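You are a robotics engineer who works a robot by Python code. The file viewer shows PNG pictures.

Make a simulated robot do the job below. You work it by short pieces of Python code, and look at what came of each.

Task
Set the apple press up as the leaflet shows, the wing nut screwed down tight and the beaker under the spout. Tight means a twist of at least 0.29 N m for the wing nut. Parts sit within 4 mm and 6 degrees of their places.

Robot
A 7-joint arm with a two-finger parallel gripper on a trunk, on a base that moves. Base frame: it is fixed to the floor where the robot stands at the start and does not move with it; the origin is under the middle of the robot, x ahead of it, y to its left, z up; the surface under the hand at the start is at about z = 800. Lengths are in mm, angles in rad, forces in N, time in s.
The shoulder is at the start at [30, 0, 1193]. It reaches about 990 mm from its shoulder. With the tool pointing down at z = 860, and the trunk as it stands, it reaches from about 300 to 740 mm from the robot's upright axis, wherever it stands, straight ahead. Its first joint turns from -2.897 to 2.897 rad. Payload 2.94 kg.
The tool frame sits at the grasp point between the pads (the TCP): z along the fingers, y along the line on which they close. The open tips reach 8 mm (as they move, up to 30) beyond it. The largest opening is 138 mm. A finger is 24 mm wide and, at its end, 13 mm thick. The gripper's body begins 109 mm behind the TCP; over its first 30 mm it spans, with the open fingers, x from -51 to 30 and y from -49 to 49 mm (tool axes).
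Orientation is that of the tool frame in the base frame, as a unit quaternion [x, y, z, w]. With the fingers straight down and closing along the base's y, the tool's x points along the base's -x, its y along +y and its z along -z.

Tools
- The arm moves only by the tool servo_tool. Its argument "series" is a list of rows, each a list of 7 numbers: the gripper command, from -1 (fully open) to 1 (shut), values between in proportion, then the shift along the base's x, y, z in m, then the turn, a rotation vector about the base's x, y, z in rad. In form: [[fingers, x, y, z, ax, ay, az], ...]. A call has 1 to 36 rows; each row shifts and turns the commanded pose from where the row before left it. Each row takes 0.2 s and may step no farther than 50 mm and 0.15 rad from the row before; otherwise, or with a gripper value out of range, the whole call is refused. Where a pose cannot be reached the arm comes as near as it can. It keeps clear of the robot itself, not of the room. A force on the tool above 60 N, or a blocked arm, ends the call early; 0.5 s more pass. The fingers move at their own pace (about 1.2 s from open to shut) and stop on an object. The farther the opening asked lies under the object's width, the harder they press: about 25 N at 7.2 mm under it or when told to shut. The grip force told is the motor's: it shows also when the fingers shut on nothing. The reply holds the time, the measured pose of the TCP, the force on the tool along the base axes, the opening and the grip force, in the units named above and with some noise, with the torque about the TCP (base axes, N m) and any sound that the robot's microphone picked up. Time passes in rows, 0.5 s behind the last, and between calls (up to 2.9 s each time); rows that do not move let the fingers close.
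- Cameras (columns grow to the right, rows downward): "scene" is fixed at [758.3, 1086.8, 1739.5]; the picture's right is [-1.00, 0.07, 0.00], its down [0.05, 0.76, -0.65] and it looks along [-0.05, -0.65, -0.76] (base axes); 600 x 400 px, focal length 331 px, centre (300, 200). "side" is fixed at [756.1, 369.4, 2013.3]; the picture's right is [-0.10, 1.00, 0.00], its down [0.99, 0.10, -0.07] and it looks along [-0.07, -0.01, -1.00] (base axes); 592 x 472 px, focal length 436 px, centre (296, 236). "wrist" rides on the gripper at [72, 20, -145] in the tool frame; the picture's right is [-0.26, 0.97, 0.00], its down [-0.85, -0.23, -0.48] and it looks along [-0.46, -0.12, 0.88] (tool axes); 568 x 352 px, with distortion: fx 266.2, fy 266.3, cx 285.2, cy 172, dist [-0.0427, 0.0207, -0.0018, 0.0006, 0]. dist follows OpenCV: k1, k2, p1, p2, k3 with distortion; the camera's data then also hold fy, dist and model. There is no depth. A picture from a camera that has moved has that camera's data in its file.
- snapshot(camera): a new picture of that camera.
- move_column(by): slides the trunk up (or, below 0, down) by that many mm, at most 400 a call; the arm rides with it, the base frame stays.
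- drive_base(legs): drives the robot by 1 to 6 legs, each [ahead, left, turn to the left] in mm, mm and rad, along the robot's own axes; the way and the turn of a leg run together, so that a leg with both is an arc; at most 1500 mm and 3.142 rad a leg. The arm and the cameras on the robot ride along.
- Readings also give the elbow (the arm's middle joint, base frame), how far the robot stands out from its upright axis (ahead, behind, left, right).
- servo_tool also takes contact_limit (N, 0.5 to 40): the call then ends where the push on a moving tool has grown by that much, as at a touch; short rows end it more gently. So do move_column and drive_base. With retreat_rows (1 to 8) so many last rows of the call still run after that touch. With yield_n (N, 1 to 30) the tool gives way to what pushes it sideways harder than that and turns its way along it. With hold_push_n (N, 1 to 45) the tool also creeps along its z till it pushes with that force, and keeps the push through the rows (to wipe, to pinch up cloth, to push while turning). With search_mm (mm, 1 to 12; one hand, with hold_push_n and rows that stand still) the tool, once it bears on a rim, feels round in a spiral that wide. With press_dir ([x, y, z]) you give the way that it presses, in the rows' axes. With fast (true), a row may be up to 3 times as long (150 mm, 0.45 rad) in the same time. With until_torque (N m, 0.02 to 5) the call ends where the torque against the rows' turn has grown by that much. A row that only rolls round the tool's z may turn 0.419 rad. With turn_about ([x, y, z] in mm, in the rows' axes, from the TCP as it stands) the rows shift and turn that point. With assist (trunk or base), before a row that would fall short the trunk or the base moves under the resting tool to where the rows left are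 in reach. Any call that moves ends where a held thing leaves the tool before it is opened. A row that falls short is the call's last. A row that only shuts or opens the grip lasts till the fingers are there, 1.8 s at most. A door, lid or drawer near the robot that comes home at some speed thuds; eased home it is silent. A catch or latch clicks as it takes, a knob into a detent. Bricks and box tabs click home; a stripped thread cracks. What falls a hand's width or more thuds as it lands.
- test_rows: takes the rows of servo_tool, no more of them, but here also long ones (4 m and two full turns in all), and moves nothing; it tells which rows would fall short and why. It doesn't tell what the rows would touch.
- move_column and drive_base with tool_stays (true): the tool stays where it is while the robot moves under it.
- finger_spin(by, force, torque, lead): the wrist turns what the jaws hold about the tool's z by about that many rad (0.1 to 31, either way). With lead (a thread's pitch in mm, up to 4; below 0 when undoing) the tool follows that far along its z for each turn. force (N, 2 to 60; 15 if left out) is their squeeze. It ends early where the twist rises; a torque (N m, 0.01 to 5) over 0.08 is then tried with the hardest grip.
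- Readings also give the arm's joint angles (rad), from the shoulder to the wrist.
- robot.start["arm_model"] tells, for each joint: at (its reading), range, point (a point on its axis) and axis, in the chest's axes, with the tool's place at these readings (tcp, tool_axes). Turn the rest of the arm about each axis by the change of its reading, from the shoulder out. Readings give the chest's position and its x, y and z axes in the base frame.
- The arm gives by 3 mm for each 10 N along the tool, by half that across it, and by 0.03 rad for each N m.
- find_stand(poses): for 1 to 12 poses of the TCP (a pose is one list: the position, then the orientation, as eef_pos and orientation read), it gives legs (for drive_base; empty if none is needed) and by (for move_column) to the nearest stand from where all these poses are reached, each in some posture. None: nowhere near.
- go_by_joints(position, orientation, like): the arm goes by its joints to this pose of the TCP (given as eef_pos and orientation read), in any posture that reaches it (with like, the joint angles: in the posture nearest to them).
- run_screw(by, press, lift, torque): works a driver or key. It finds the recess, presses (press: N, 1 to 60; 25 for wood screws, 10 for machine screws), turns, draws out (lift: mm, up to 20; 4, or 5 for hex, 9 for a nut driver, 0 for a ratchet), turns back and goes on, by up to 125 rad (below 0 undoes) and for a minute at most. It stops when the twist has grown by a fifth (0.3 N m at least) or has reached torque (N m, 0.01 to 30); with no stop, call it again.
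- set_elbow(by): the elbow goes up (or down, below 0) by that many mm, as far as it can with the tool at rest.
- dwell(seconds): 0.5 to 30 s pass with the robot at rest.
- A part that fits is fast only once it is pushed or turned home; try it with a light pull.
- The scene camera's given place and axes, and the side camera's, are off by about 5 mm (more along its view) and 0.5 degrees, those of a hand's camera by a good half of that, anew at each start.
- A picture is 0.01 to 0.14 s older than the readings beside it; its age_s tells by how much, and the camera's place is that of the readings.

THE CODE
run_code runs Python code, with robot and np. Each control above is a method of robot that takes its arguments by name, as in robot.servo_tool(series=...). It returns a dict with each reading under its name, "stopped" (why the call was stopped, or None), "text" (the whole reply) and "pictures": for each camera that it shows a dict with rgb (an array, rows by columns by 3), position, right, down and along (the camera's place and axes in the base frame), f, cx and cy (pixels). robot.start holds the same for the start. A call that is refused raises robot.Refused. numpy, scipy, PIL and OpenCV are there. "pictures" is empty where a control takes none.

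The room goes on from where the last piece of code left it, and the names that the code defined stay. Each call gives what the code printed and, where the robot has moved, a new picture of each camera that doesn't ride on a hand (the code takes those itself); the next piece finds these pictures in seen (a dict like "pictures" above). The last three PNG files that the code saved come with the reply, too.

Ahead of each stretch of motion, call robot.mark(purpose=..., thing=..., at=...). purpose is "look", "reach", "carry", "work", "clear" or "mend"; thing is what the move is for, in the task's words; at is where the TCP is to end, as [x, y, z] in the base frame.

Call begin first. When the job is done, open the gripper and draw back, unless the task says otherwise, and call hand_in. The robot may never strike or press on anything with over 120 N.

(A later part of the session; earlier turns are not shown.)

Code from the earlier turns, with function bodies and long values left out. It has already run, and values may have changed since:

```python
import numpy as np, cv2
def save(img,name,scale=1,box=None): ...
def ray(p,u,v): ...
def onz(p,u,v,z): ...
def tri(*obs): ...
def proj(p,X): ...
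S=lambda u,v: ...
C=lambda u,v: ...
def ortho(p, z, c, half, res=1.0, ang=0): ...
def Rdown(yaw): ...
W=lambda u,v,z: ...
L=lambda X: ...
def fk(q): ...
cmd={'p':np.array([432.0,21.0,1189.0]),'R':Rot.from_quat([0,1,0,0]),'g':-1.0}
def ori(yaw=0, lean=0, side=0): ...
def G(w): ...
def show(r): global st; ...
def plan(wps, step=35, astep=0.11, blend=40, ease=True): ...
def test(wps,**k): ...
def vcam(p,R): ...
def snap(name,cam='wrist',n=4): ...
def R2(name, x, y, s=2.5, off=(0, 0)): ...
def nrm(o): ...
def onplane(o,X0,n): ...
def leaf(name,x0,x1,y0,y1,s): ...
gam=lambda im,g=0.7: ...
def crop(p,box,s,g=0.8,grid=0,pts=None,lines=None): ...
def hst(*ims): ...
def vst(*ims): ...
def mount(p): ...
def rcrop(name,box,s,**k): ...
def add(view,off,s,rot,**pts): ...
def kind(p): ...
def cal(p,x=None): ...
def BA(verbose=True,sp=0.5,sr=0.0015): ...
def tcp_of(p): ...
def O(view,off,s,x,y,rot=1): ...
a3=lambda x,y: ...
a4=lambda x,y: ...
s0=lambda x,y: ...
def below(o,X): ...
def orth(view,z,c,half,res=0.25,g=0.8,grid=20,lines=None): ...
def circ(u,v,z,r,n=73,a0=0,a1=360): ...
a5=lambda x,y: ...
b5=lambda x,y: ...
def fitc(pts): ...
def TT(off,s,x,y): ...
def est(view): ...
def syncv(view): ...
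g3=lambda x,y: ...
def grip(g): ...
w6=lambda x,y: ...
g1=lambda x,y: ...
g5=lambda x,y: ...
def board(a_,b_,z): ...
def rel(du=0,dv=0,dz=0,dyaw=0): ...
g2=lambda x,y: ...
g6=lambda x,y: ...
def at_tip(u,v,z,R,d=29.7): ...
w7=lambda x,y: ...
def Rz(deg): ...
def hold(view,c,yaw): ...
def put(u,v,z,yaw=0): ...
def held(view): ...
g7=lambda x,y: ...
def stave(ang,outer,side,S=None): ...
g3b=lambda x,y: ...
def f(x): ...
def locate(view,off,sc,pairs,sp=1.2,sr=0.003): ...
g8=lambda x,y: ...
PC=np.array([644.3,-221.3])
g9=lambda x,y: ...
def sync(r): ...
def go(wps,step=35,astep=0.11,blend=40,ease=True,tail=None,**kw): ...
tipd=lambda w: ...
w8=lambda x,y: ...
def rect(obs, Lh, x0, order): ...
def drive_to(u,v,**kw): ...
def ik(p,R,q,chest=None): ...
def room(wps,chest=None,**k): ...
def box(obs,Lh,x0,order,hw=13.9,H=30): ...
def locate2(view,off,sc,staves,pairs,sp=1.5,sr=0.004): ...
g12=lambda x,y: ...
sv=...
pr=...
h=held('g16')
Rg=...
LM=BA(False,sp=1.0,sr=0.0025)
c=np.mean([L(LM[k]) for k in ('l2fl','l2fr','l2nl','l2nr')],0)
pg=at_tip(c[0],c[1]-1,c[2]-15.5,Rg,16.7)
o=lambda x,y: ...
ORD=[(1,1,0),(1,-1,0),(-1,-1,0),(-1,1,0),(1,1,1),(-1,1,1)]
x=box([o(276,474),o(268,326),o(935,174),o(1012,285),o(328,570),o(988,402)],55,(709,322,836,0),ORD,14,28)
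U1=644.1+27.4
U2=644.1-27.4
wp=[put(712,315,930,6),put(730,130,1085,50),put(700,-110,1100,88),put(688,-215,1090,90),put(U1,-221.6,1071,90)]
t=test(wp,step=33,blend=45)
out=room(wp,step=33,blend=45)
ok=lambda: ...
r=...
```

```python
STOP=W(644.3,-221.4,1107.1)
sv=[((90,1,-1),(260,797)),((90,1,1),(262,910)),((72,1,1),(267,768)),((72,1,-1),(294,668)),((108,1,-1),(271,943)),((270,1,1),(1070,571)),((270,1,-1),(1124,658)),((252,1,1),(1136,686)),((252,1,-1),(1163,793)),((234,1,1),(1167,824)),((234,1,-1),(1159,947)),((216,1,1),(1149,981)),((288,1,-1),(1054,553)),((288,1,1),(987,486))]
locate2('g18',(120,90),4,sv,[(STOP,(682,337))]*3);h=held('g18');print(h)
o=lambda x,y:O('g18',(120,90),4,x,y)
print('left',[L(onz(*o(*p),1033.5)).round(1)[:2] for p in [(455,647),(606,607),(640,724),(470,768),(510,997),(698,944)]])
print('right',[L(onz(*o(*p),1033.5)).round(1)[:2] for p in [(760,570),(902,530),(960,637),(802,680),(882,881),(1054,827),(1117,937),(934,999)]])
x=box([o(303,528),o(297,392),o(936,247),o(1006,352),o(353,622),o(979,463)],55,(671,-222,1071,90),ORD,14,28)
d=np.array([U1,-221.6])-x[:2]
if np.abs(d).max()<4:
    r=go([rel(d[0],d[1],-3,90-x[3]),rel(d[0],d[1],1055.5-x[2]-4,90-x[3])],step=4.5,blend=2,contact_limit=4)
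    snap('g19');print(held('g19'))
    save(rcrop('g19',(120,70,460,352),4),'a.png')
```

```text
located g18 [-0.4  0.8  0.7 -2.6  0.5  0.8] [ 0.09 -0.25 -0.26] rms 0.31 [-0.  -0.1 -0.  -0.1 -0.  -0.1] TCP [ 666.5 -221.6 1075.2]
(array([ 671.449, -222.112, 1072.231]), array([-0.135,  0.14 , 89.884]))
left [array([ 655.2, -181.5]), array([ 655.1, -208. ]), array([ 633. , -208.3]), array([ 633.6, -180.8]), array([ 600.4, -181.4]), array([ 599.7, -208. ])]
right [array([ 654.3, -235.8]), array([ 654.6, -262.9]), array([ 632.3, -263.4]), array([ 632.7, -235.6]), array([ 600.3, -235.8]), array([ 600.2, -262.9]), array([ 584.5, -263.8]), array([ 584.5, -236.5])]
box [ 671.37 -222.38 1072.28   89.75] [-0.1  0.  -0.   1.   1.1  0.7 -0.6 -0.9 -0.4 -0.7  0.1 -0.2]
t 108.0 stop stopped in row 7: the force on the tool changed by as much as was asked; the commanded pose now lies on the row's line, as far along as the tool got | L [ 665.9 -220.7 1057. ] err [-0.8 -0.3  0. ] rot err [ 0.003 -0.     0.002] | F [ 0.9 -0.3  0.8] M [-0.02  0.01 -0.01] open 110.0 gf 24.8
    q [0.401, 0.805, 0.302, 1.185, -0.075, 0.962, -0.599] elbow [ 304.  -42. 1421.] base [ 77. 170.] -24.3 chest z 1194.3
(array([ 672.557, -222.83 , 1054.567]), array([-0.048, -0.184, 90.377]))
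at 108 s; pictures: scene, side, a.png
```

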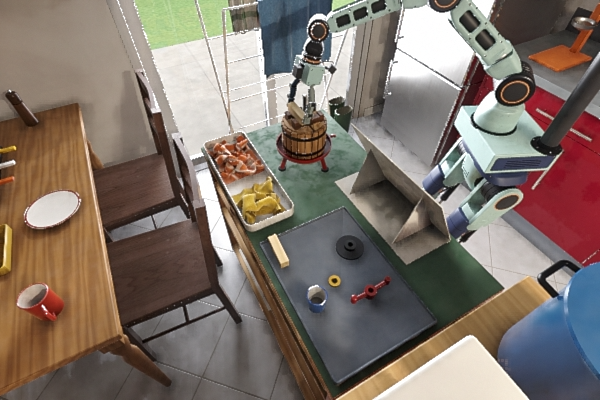

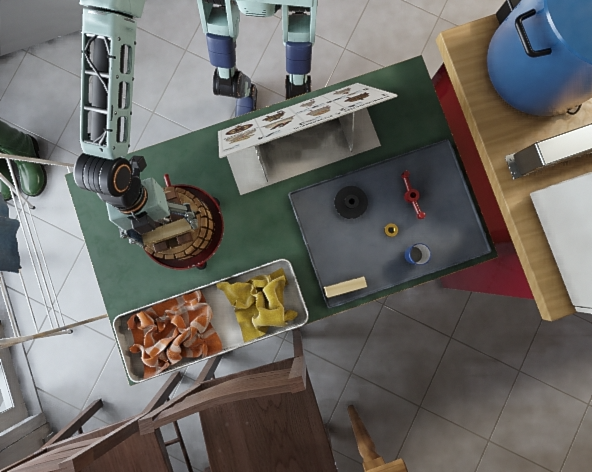

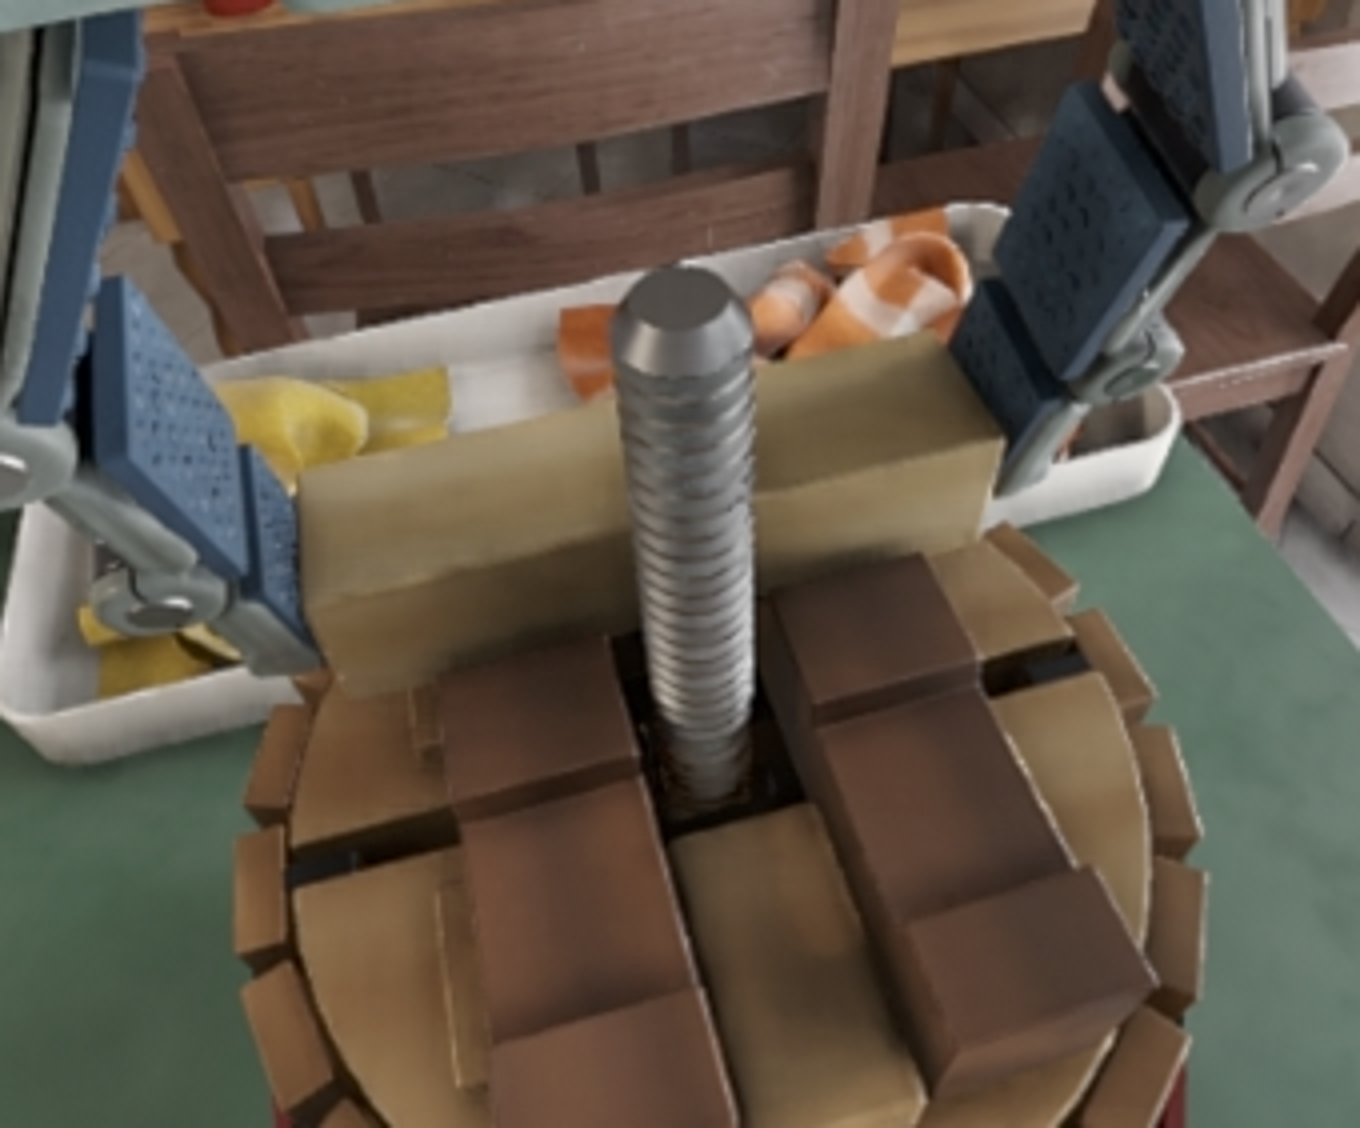

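```python
for z in (810,813,816): print(z,L(onz(*O('g11',(130,110),4.5,600,143),z)).round(1),L(onz(*w6(96,450),z)).round(1),L(onz(*O('w11',(0,0),2.5,560,334),z)).round(1))
Rg=ori(-3.5,31);pg=at_tip(932.5,133,822.5,Rg,16.7);zt=Rg.apply([0,0,1])
wp=[rel(-4,0,75),(W(700,-130,1150),ori(0,17)),(W(860,100,990),ori(-3,28)),(pg+W(-12,0,30),Rg)]
t=test(wp+[(pg,Rg)]);out=room(wp+[(pg,Rg)])
if ok():
    robot.mark(purpose='clear',thing='first light block',at=list(wp[0][0]))
    grip(G(125))
    robot.mark(purpose='reach',thing='second light block',at=list(pg))
    r=go(wp,blend=25);snap('w12');save(rcrop('w12',(0,0,568,352),2.5),'a.png')
```

```text
810 [714.6  71.  810. ] [713.7  68.1 810. ] [755.7  74.3 810. ]
813 [714.9  73.2 813. ] [712.6  67.2 813. ] [755.4  78.5 813. ]
816 [715.3  75.4 816. ] [711.5  66.3 816. ] [755.1  82.7 816. ]
21 every row is in reach
ik err 0.0 min elbow angle 0.74 | to leaflet: forearm, hand, camera, fingers [105. 209. 151. 143.] last q [-0.3   1.4   0.29  0.74 -0.51  0.5   0.3 ]
t 108.6 stop None | L [ 665.9 -220.7 1057. ] err [-0.8 -0.3  0. ] rot err [0.001 0.    0.002] | F [-0.   0.4  0.2] M [ 0.03 -0.05 -0.05] open 125.2 gf 0.1
    q [0.401, 0.803, 0.302, 1.187, -0.075, 0.96, -0.599] elbow [ 304.  -42. 1421.] base [ 77. 170.] -24.3 chest z 1194.3
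t 113.1 stop None | L [912.2 132.8 866.9] err [ 0.3 -0.8  0.1] rot err [-0.005 -0.001 -0.005] | F [1.  0.8 0.5] M [ 0.04 -0.01  0.02] open 125.2 gf 0.1
    q [-0.375, 1.276, 0.073, 0.89, -0.197, 0.44, 0.175] elbow [ 464.  140. 1266.] base [ 77. 170.] -24.3 chest z 1194.4
at 113 s; pictures: scene, side, a.png
```

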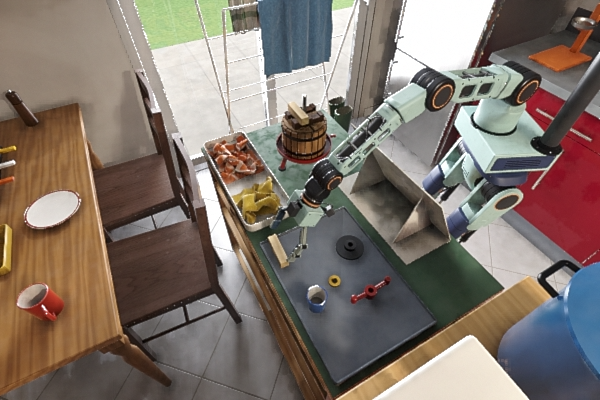

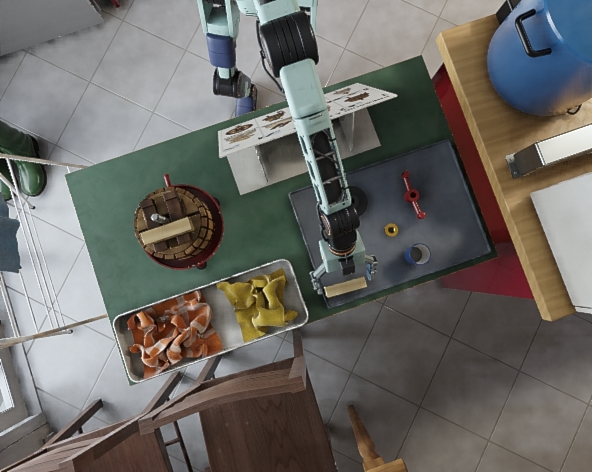

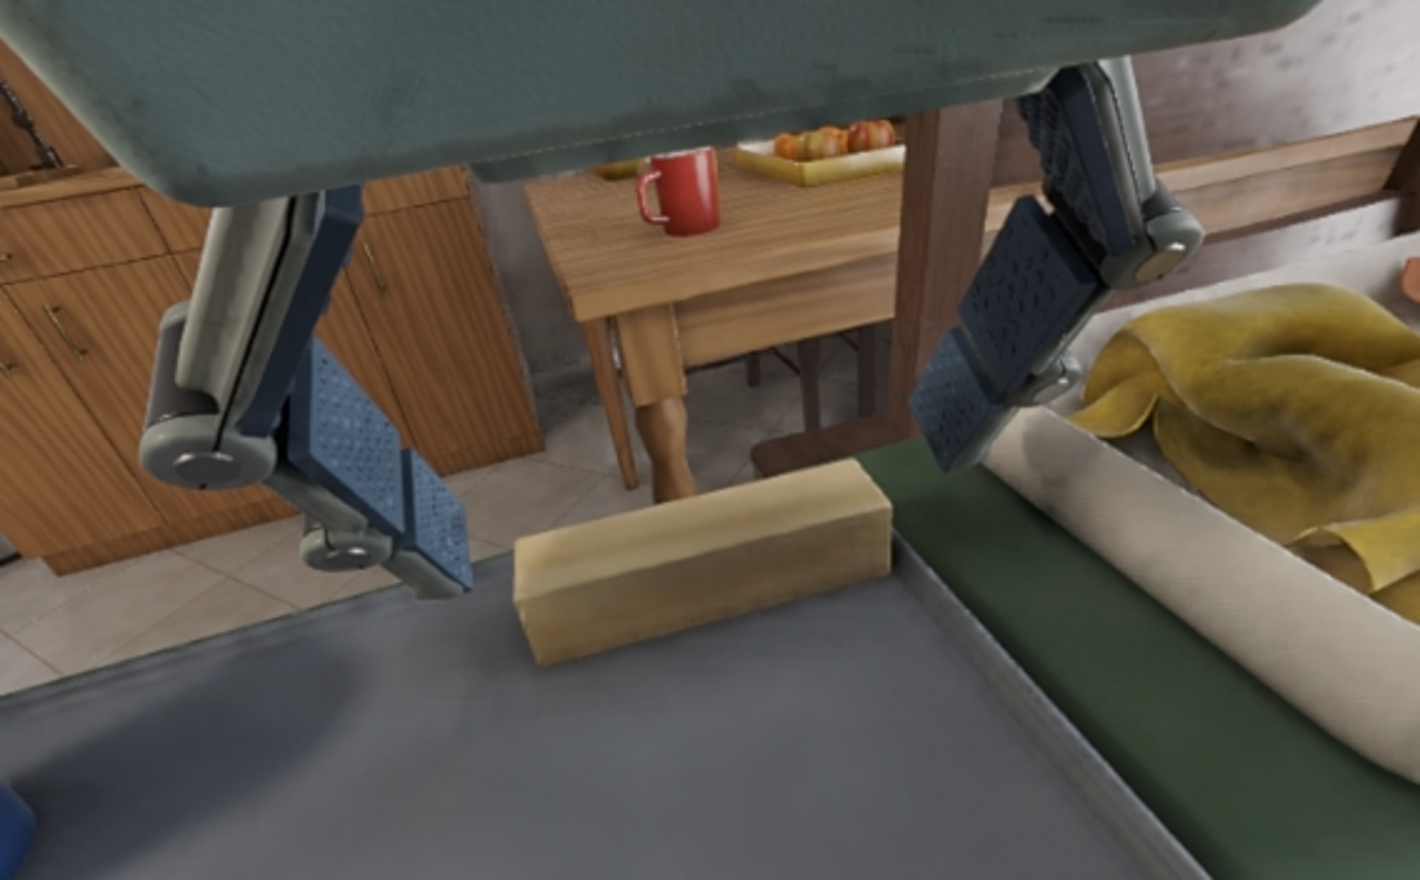

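```python
o=lambda x,y:O('w12',(0,0),2.5,x,y)
x=box([o(514,599),o(515,539),o(854,458),o(892,503),o(540,666),o(890,574)],55,(931,133,835,86.5),ORD,14,28)
tb=L(onz(*o(1100,550),803));print('tub',tb,L(onz(*o(1150,470),845)))
pg=at_tip(x[0]+1.5,x[1],x[2]-13,Rg,16.7)
print(L(pg),L(est('w12')[0]-cmd['p']))
if tb[1]<35:
    r=go([(pg-0.5*(est('w12')[0]-cmd['p']),)],step=12,contact_limit=5)
    if not r['stopped']:
        r=grip(G(95));snap('g20');save(rcrop('g20',(130,110,460,290),4.2),'a.png')
```

```text
box [934.64 133.55 834.26  86.35] [ 0.   0.2 -0.3  0.8  0.5  0.6  0.  -0.2 -0.2 -0.9 -0.1 -0.5]
tub [902.754  12.502 803.   ] [887.62   19.687 845.   ]
[927.556 134.078 835.578] [ 1.07  -0.1    0.221]
t 114.9 stop None | L [926.5 134.8 835.2] err [-0.5  0.7 -0.3] rot err [-0.005  0.001 -0.003] | F [ 0.1  0.  -0.6] M [-0.01 -0.03 -0.01] open 124.9 gf 0.0
    q [-0.379, 1.405, 0.084, 0.71, -0.195, 0.49, 0.157] elbow [ 469.  142. 1221.] base [ 77. 170.] -24.3 chest z 1194.3
t 116.1 stop None | L [926.3 133.6 835.6] err [-0.7 -0.5  0.1] rot err [-0.004 -0.002 -0.002] | F [-0.7  0.1  3.4] M [-0.08  0.02 -0.04] open 110.0 gf 25.0
    q [-0.38, 1.403, 0.082, 0.712, -0.195, 0.49, 0.159] elbow [ 469.  142. 1221.] base [ 77. 170.] -24.3 chest z 1194.3
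at 116 s; pictures: scene, side, a.png
```

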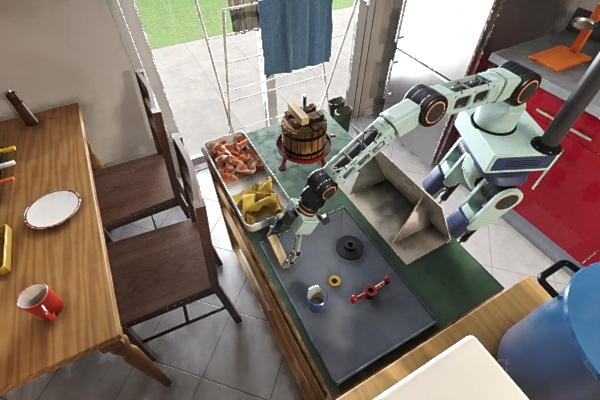

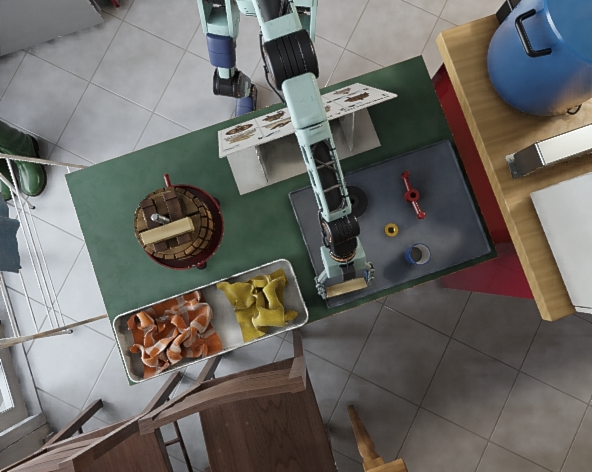

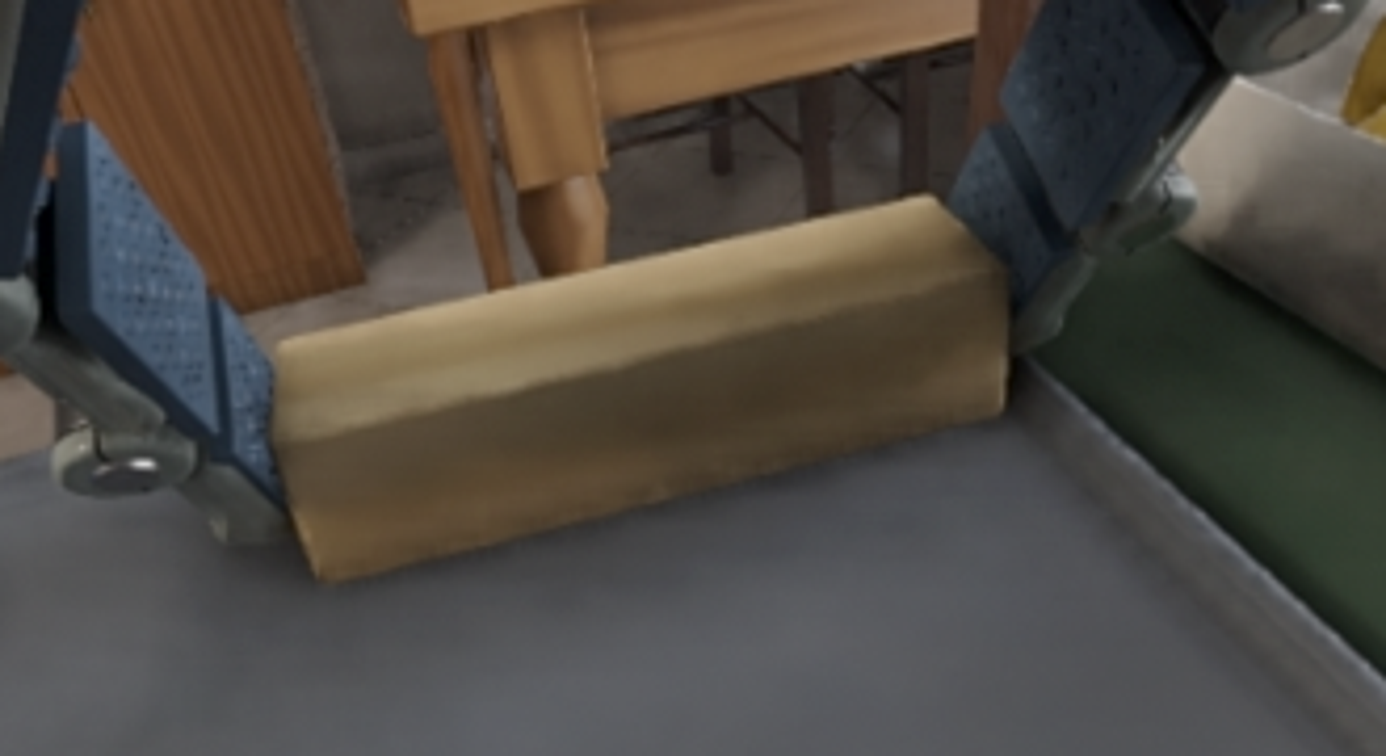

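```python
o=lambda x,y:O('g20',(130,110),4.2,x,y)
x=box([o(271,447),o(277,344),o(928,191),o(1008,260),o(320,586),o(1004,414)],55,(934,133,835,86.5),ORD,14,28)
hold('g20',x[:3],x[3])
robot.mark(purpose='carry',thing='second light block',at=list(put(U2,-221.6,1055.5,90)[0]))
wp=[put(922,135,920,87),put(760,0,1110,89),put(603,-120,1120,90),put(603,-215,1095,90),put(U2,-221.6,1071,90)]
t=test(wp,step=33,blend=35);out=room(wp,step=33,blend=35)
if ok():
    r=go(wp,step=33,blend=35);snap('g21');print(held('g21'))
    save(rcrop('g21',(120,70,460,352),4),'a.png')
```

```text
box [933.96 133.27 833.53  86.88] [ 0.6  0.4 -0.   1.2  0.4  0.5 -0.4 -1.1 -1.1 -1.1  0.5  0.4]
in tool [-5.575 -0.379  5.712]
23 every row is in reach
ik err 0.0 min elbow angle 0.75 | to leaflet: forearm, hand, camera, fingers [116. 154. 135.  64.] last q [ 0.46  0.55  0.1   1.66  0.57  0.62 -1.21]
t 121.9 stop None | L [ 608.9 -221.4 1073.1] err [-0.  -0.2  0.1] rot err [ 0.002  0.    -0.002] | F [-0.7 -0.  -0.7] M [0.02 0.01 0.  ] open 110.0 gf 24.9
    q [0.796, 0.611, 0.571, 1.656, 0.11, 0.555, -0.871] elbow [ 203.  -54. 1473.] base [ 77. 170.] -24.3 chest z 1194.3
(array([ 616.516, -221.921, 1072.799]), array([ 0.013, -0.141, 89.943]))
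at 122 s; pictures: scene, side, a.png
```

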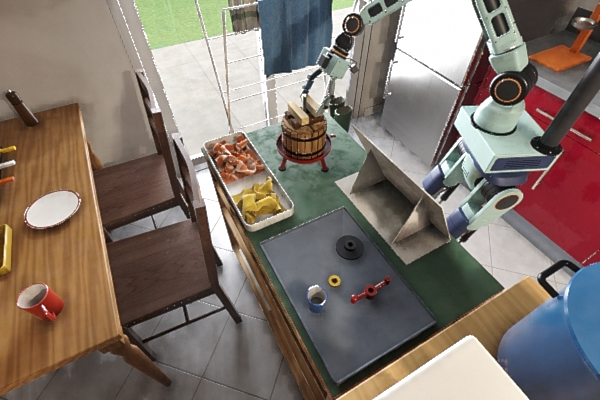

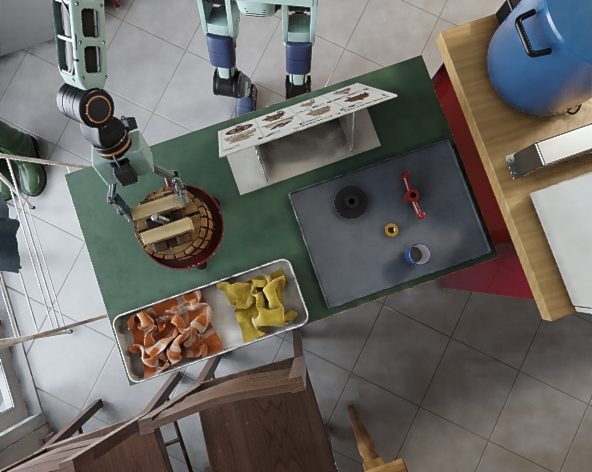

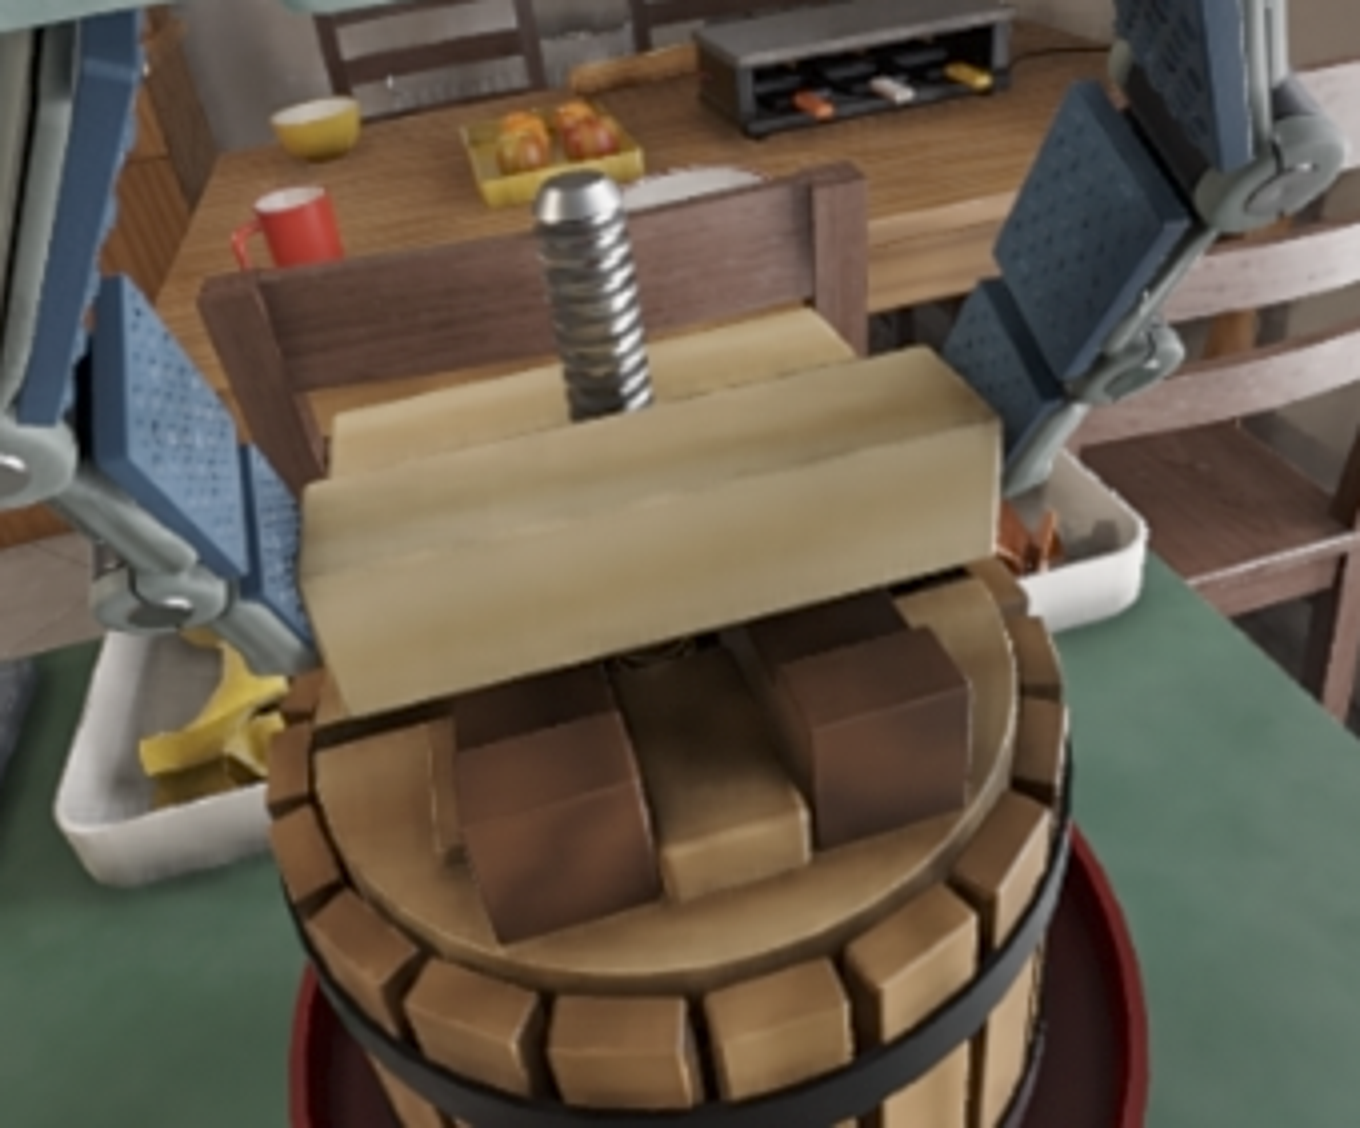

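```python
sv=[((180,1,-1),(718,1034)),((180,1,1),(850,999)),((180,0,-1),(704,995)),((180,0,1),(829,957)),((162,1,-1),(546,1045)),((162,1,1),(681,1045)),((162,0,-1),(556,995)),((162,0,1),(684,995)),((144,1,-1),(403,997)),((144,1,1),(513,1040)),((198,1,-1),(879,981)),((198,1,1),(978,914)),((216,1,-1),(997,890)),((216,1,1),(1050,810)),((126,1,-1),(304,922)),((108,1,-1),(268,830)),((234,1,1),(1063,702))]
locate2('g21',(120,70),4,sv,[(STOP,(575,180))]*3);h=held('g21');print(h)
o=lambda x,y:O('g21',(120,70),4,x,y)
print('left',[L(onz(*o(*p),1033.5)).round(1)[:2] for p in [(455,754),(618,709),(641,779),(469,829)]])
print('right',[L(onz(*o(*p),1033.5)).round(1)[:2] for p in [(778,667),(928,626),(970,683),(812,729)]])
print('far light',[L(onz(*o(*p),1055)).round(1)[:2] for p in [(335,414),(814,307)]])
x=box([o(299,586),o(303,486),o(924,343),o(1001,410),o(346,718),o(997,553)],55,(617,-222,1071,90),ORD,14,28)
d=np.array([U2,-221.6])-x[:2]
if np.abs(d).max()<4:
    r=go([rel(d[0],d[1],-3,90-x[3]),rel(d[0],d[1],1055-x[2]-4,90-x[3])],step=4.5,blend=2,contact_limit=4)
    snap('g22');print(held('g22'))
    save(rcrop('g22',(120,50,460,340),4),'a.png')
```

```text
located g21 [ 0.3 -3.   0.3 -4.7 -3.2 -1. ] [ 0.06 -0.38 -0.33] rms 0.59 [ 0.2 -0.2  0.2 -0.2  0.2 -0.2] TCP [ 607.9 -221.2 1072.7]
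(array([ 615.67 , -221.703, 1070.752]), array([-0.31 , -0.148, 89.782]))
left [array([ 598.6, -181.2]), array([ 598.9, -208.3]), array([ 583.4, -208.5]), array([ 583., -182.])]
right [array([ 598.5, -235.9]), array([ 598.5, -263. ]), array([ 583.9, -263.1]), array([ 583.7, -236.2])]
far light [array([ 684.4, -166.7]), array([ 684.3, -276.6])]
box [ 615.67 -221.83 1070.7    89.83] [ 0.7  0.6 -0.4  0.7  0.4  0.5 -0.3 -0.6 -0.9 -1.2  0.5 -0.1]
t 123.8 stop stopped in row 6: the force on the tool changed by as much as was asked; the commanded pose now lies on the row's line, as far along as the tool got | L [ 610.3 -221.7 1056.9] err [ 0.3 -0.7  0. ] rot err [ 0.001 -0.002 -0.005] | F [-0.4  0.4  0.1] M [ 0.01  0.02 -0.02] open 110.0 gf 24.6
    q [0.791, 0.635, 0.567, 1.67, 0.105, 0.518, -0.878] elbow [ 210.  -61. 1466.] base [ 77. 170.] -24.3 chest z 1194.3
(array([ 617.81 , -222.276, 1055.727]), array([-0.109, -0.143, 89.849]))
at 124 s; pictures: scene, side, a.png
```

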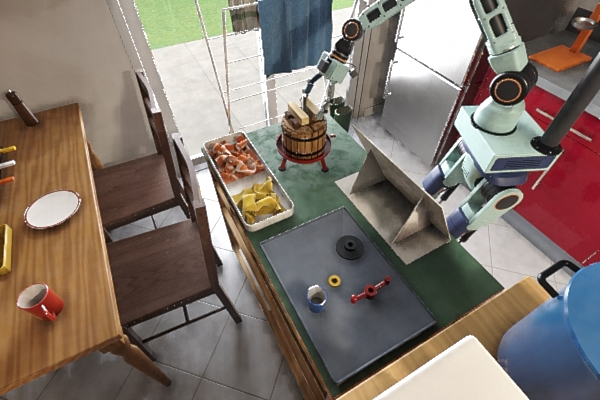

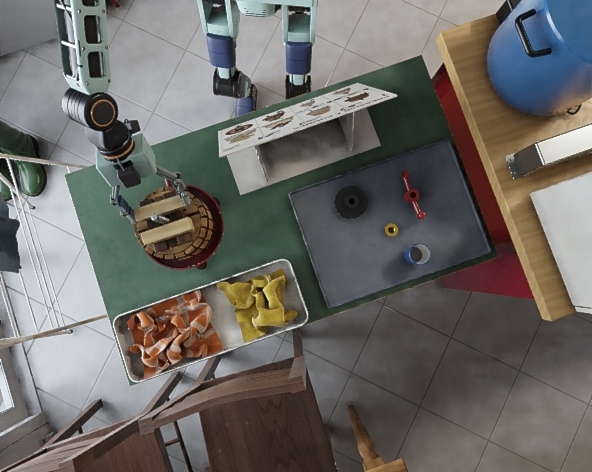

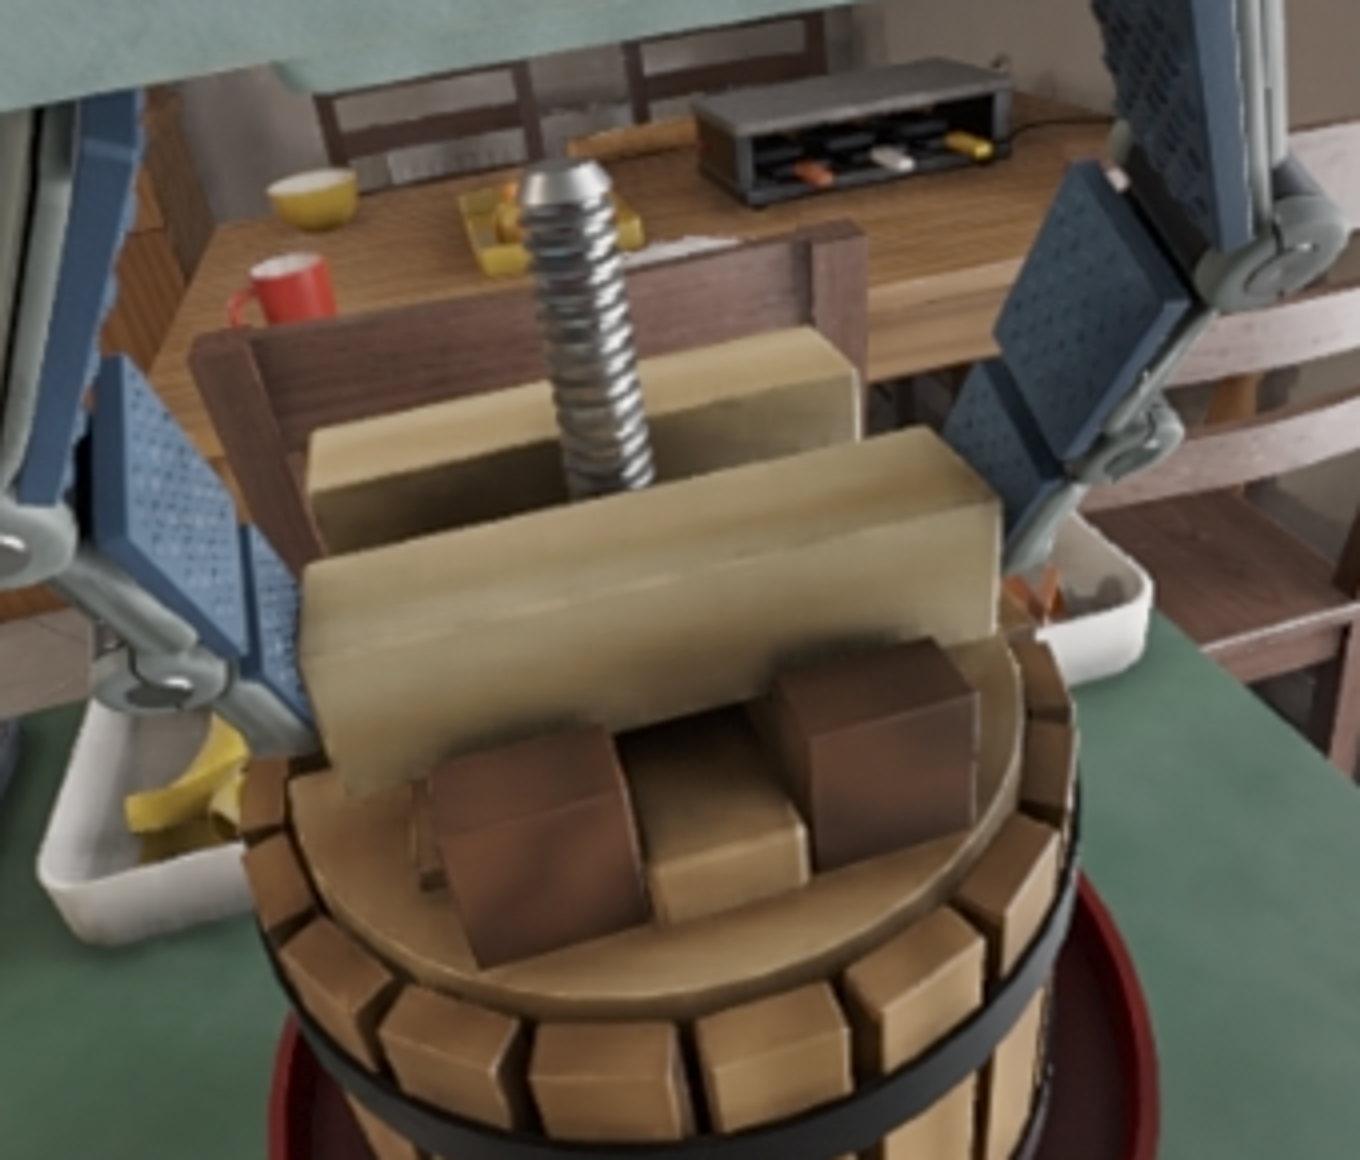

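```python
PL=L(LM['plate']);WS=L(LM['washer']);NT=L(LM['nut']);print(PL,WS,NT)
lp=[circ(*PL,8.7),circ(*PL,19),circ(PL[0],PL[1],PL[2]-15,19),circ(PL[0],PL[1],PL[2]-15,45),circ(PL[0],PL[1],PL[2]-22,45)]
lw=[circ(*WS,9),circ(*WS,18),circ(WS[0],WS[1],WS[2]-8,18)]
ln=[circ(*NT,8),circ(*NT,17),circ(NT[0],NT[1],NT[2]-28,17)]
save(vst(hst(rcrop(cal('w11'),(220,162,310,240),7,lines=lp),rcrop(cal('w11'),(147,258,199,308),11,lines=lw)),hst(rcrop(cal('w5'),(220,95,340,170),6,lines=ln),rcrop(cal('g3'),(92,268,175,352),6,lines=lp))),'a.png')
b5=lambda x,y:O('w5',(35,50),4,x,y)
print('knob near',[ (L(X).round(1),e) for X,e in [tri(a4(556,733),O('w11',(0,0),2.5,822,822),a3(443,797))]])
print('knob far',[ (L(X).round(1),e) for X,e in [tri(a4(450,409),O('w10',(0,0),2.5,1122,533))]])
```

```text
[716.808 226.994 828.683] [825.518 306.588 814.509] [755.862 389.711 834.74 ]
knob near [(array([694.1, 389. , 847. ]), [1.3, 1.0, 1.9])]
knob far [(array([814. , 391.7, 852.3]), [1.1, 1.1])]
at 124 s; pictures: a.png
```

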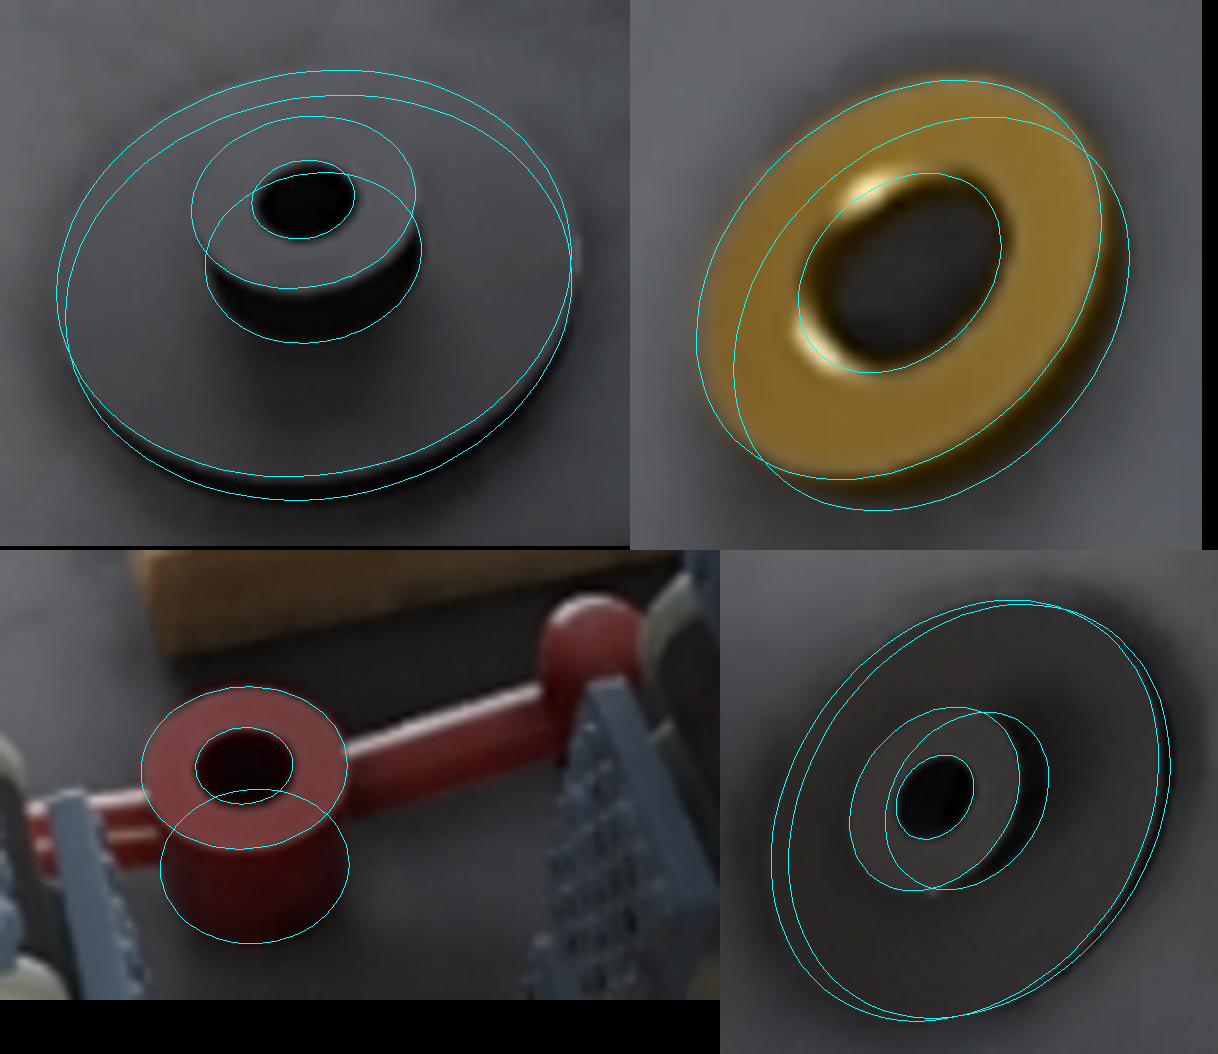

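```python
Rg=ori(0,6);pg=at_tip(PL[0]+0.8,PL[1],818,Rg,28.8)
wp=[rel(-25,0,60),(W(640,-110,1160),ori(0,22),G(110)),(W(730,150,1050),ori(0,8),G(65)),(pg+W(0,0,70),Rg,G(54)),(pg+W(0,0,22),Rg)]
cmd['g']=G(125);t=test(wp+[(pg,Rg)],blend=30);out=room(wp+[(pg,Rg)],blend=30)
if ok():
    robot.mark(purpose='clear',thing='second light block',at=list(wp[0][0]))
    grip(G(125))
    robot.mark(purpose='reach',thing='pressure plate',at=list(pg))
    r=go(wp,blend=30);snap('w13');save(rcrop(cal('w13'),(170,130,410,320),5,lines=lp),'a.png')
```

```text
22 every row is in reach
ik err 0.0 min elbow angle 1.37 | to leaflet: forearm, hand, camera, fingers [126. 136.  74.  87.] last q [-0.21  1.1   0.55  1.4  -0.76  0.75  0.61]
t 124.4 stop None | L [ 610.3 -221.5 1056.8] err [ 0.3 -0.6 -0.1] rot err [ 0.001 -0.003  0.006] | F [ 1.8  0.1 -0.1] M [0.03 0.05 0.02] open 125.3 gf 0.0
    q [0.794, 0.639, 0.571, 1.667, 0.103, 0.524, -0.887] elbow [ 208.  -60. 1464.] base [ 77. 170.] -24.3 chest z 1194.3
t 129.2 stop None | L [715.5 226.9 868.1] err [ 0.9 -0.1 -0.5] rot err [-0.003 -0.003 -0.002] | F [ 0.8 -0.2  0.5] M [-0.04  0.03 -0.01] open 52.8 gf 0.1
    q [-0.374, 0.993, 0.278, 1.412, -0.393, 0.686, 0.391] elbow [ 429.  148. 1361.] base [ 77. 170.] -24.3 chest z 1194.4
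at 129 s; pictures: scene, side, a.png
```

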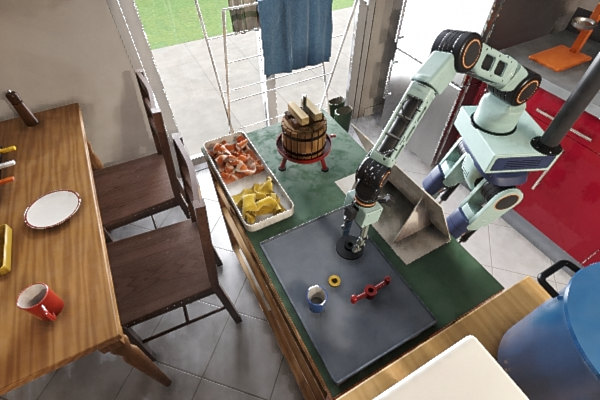

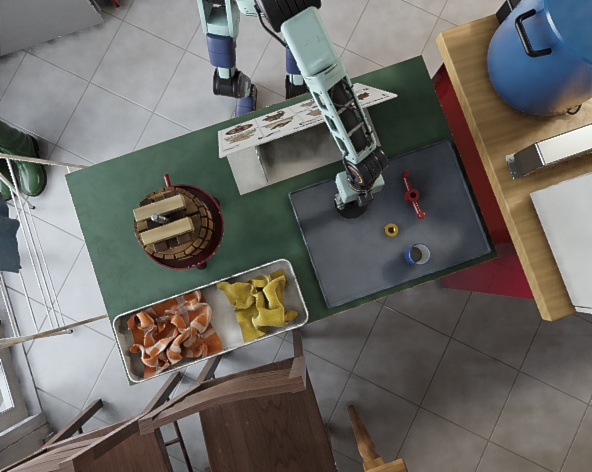

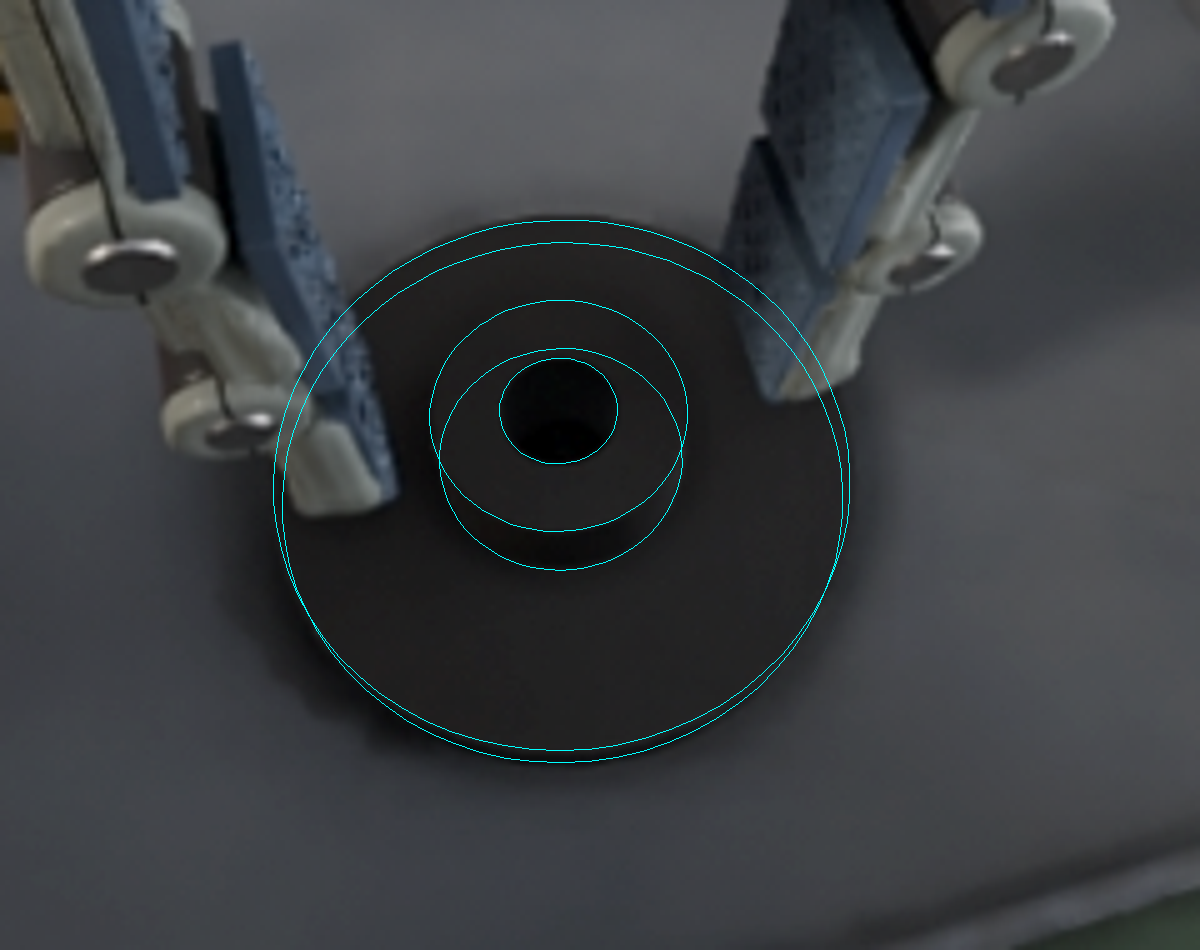

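```python
r=go([(pg,)],step=18,contact_limit=5)
if not r['stopped']:
    r=grip(G(22));snap('g23')
    hold('g23',PL,0)
    robot.mark(purpose='carry',thing='pressure plate',at=list(put(*PC,1077)[0]))
    wp=[put(722,222,930),put(735,60,1110),put(670,-140,1146),put(PC[0],PC[1],1146),put(PC[0],PC[1],1137)]
    t=test(wp,step=30,blend=45);out=room(wp,step=30,blend=45)
    if ok() and 34<r['opening']<42:
        r=go(wp,step=30,blend=45);snap('g24');h=held('g24');print(h)
        def plines(c): return [circ(*c,8.7),circ(*c,19),circ(c[0],c[1],c[2]-15,45),circ(c[0],c[1],c[2]-22,45)]
        save(rcrop(cal('g24'),(160,140,440,352),5,g=0.6,lines=plines(h[0])),'a.png')
```

```text
t 130.4 stop None | L [713.7 226.3 845.7] err [-0.9 -0.7 -0.9] rot err [-0.003 -0.003 -0.002] | F [ 0.  -0.2  0.4] M [ 0.02 -0.01  0.04] open 52.8 gf 0.1
    q [-0.38, 1.031, 0.265, 1.403, -0.4, 0.653, 0.396] elbow [ 434.  149. 1353.] base [ 77. 170.] -24.3 chest z 1194.4
t 131.2 stop None | L [714.  227.5 846.5] err [-0.6  0.5 -0.1] rot err [ 0.005 -0.003  0.   ] | F [-0.7  2.3  2.1] M [-0.    0.01 -0.08] open 36.5 gf 24.8
    q [-0.377, 1.03, 0.269, 1.407, -0.398, 0.649, 0.393] elbow [ 434.  151. 1350.] base [ 77. 170.] -24.3 chest z 1194.4
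in tool [-1.731  0.368 17.899]
24 every row is in reach
ik err 0.0 min elbow angle 0.88 | to leaflet: forearm, hand, camera, fingers [136. 138.  77. 143.] last q [ 0.34  0.79  0.27  0.9  -0.13  1.39 -0.56]
t 136.5 stop None | L [ 640.4 -223.  1154.5] err [-0.3 -1.3 -0.1] rot err [-0.002  0.002  0.001] | F [ 0.5 -0.3 -5.1] M [-0.   -0.03 -0.01] open 36.0 gf 25.1
    q [0.379, 0.794, 0.354, 0.902, -0.197, 1.391, -0.532] elbow [ 312.  -38. 1423.] base [ 77. 170.] -24.3 chest z 1193.3
(array([ 643.663, -222.333, 1137.383]), array([-0.076,  0.08 ,  0.046]))
at 136 s; pictures: scene, side, a.png
```

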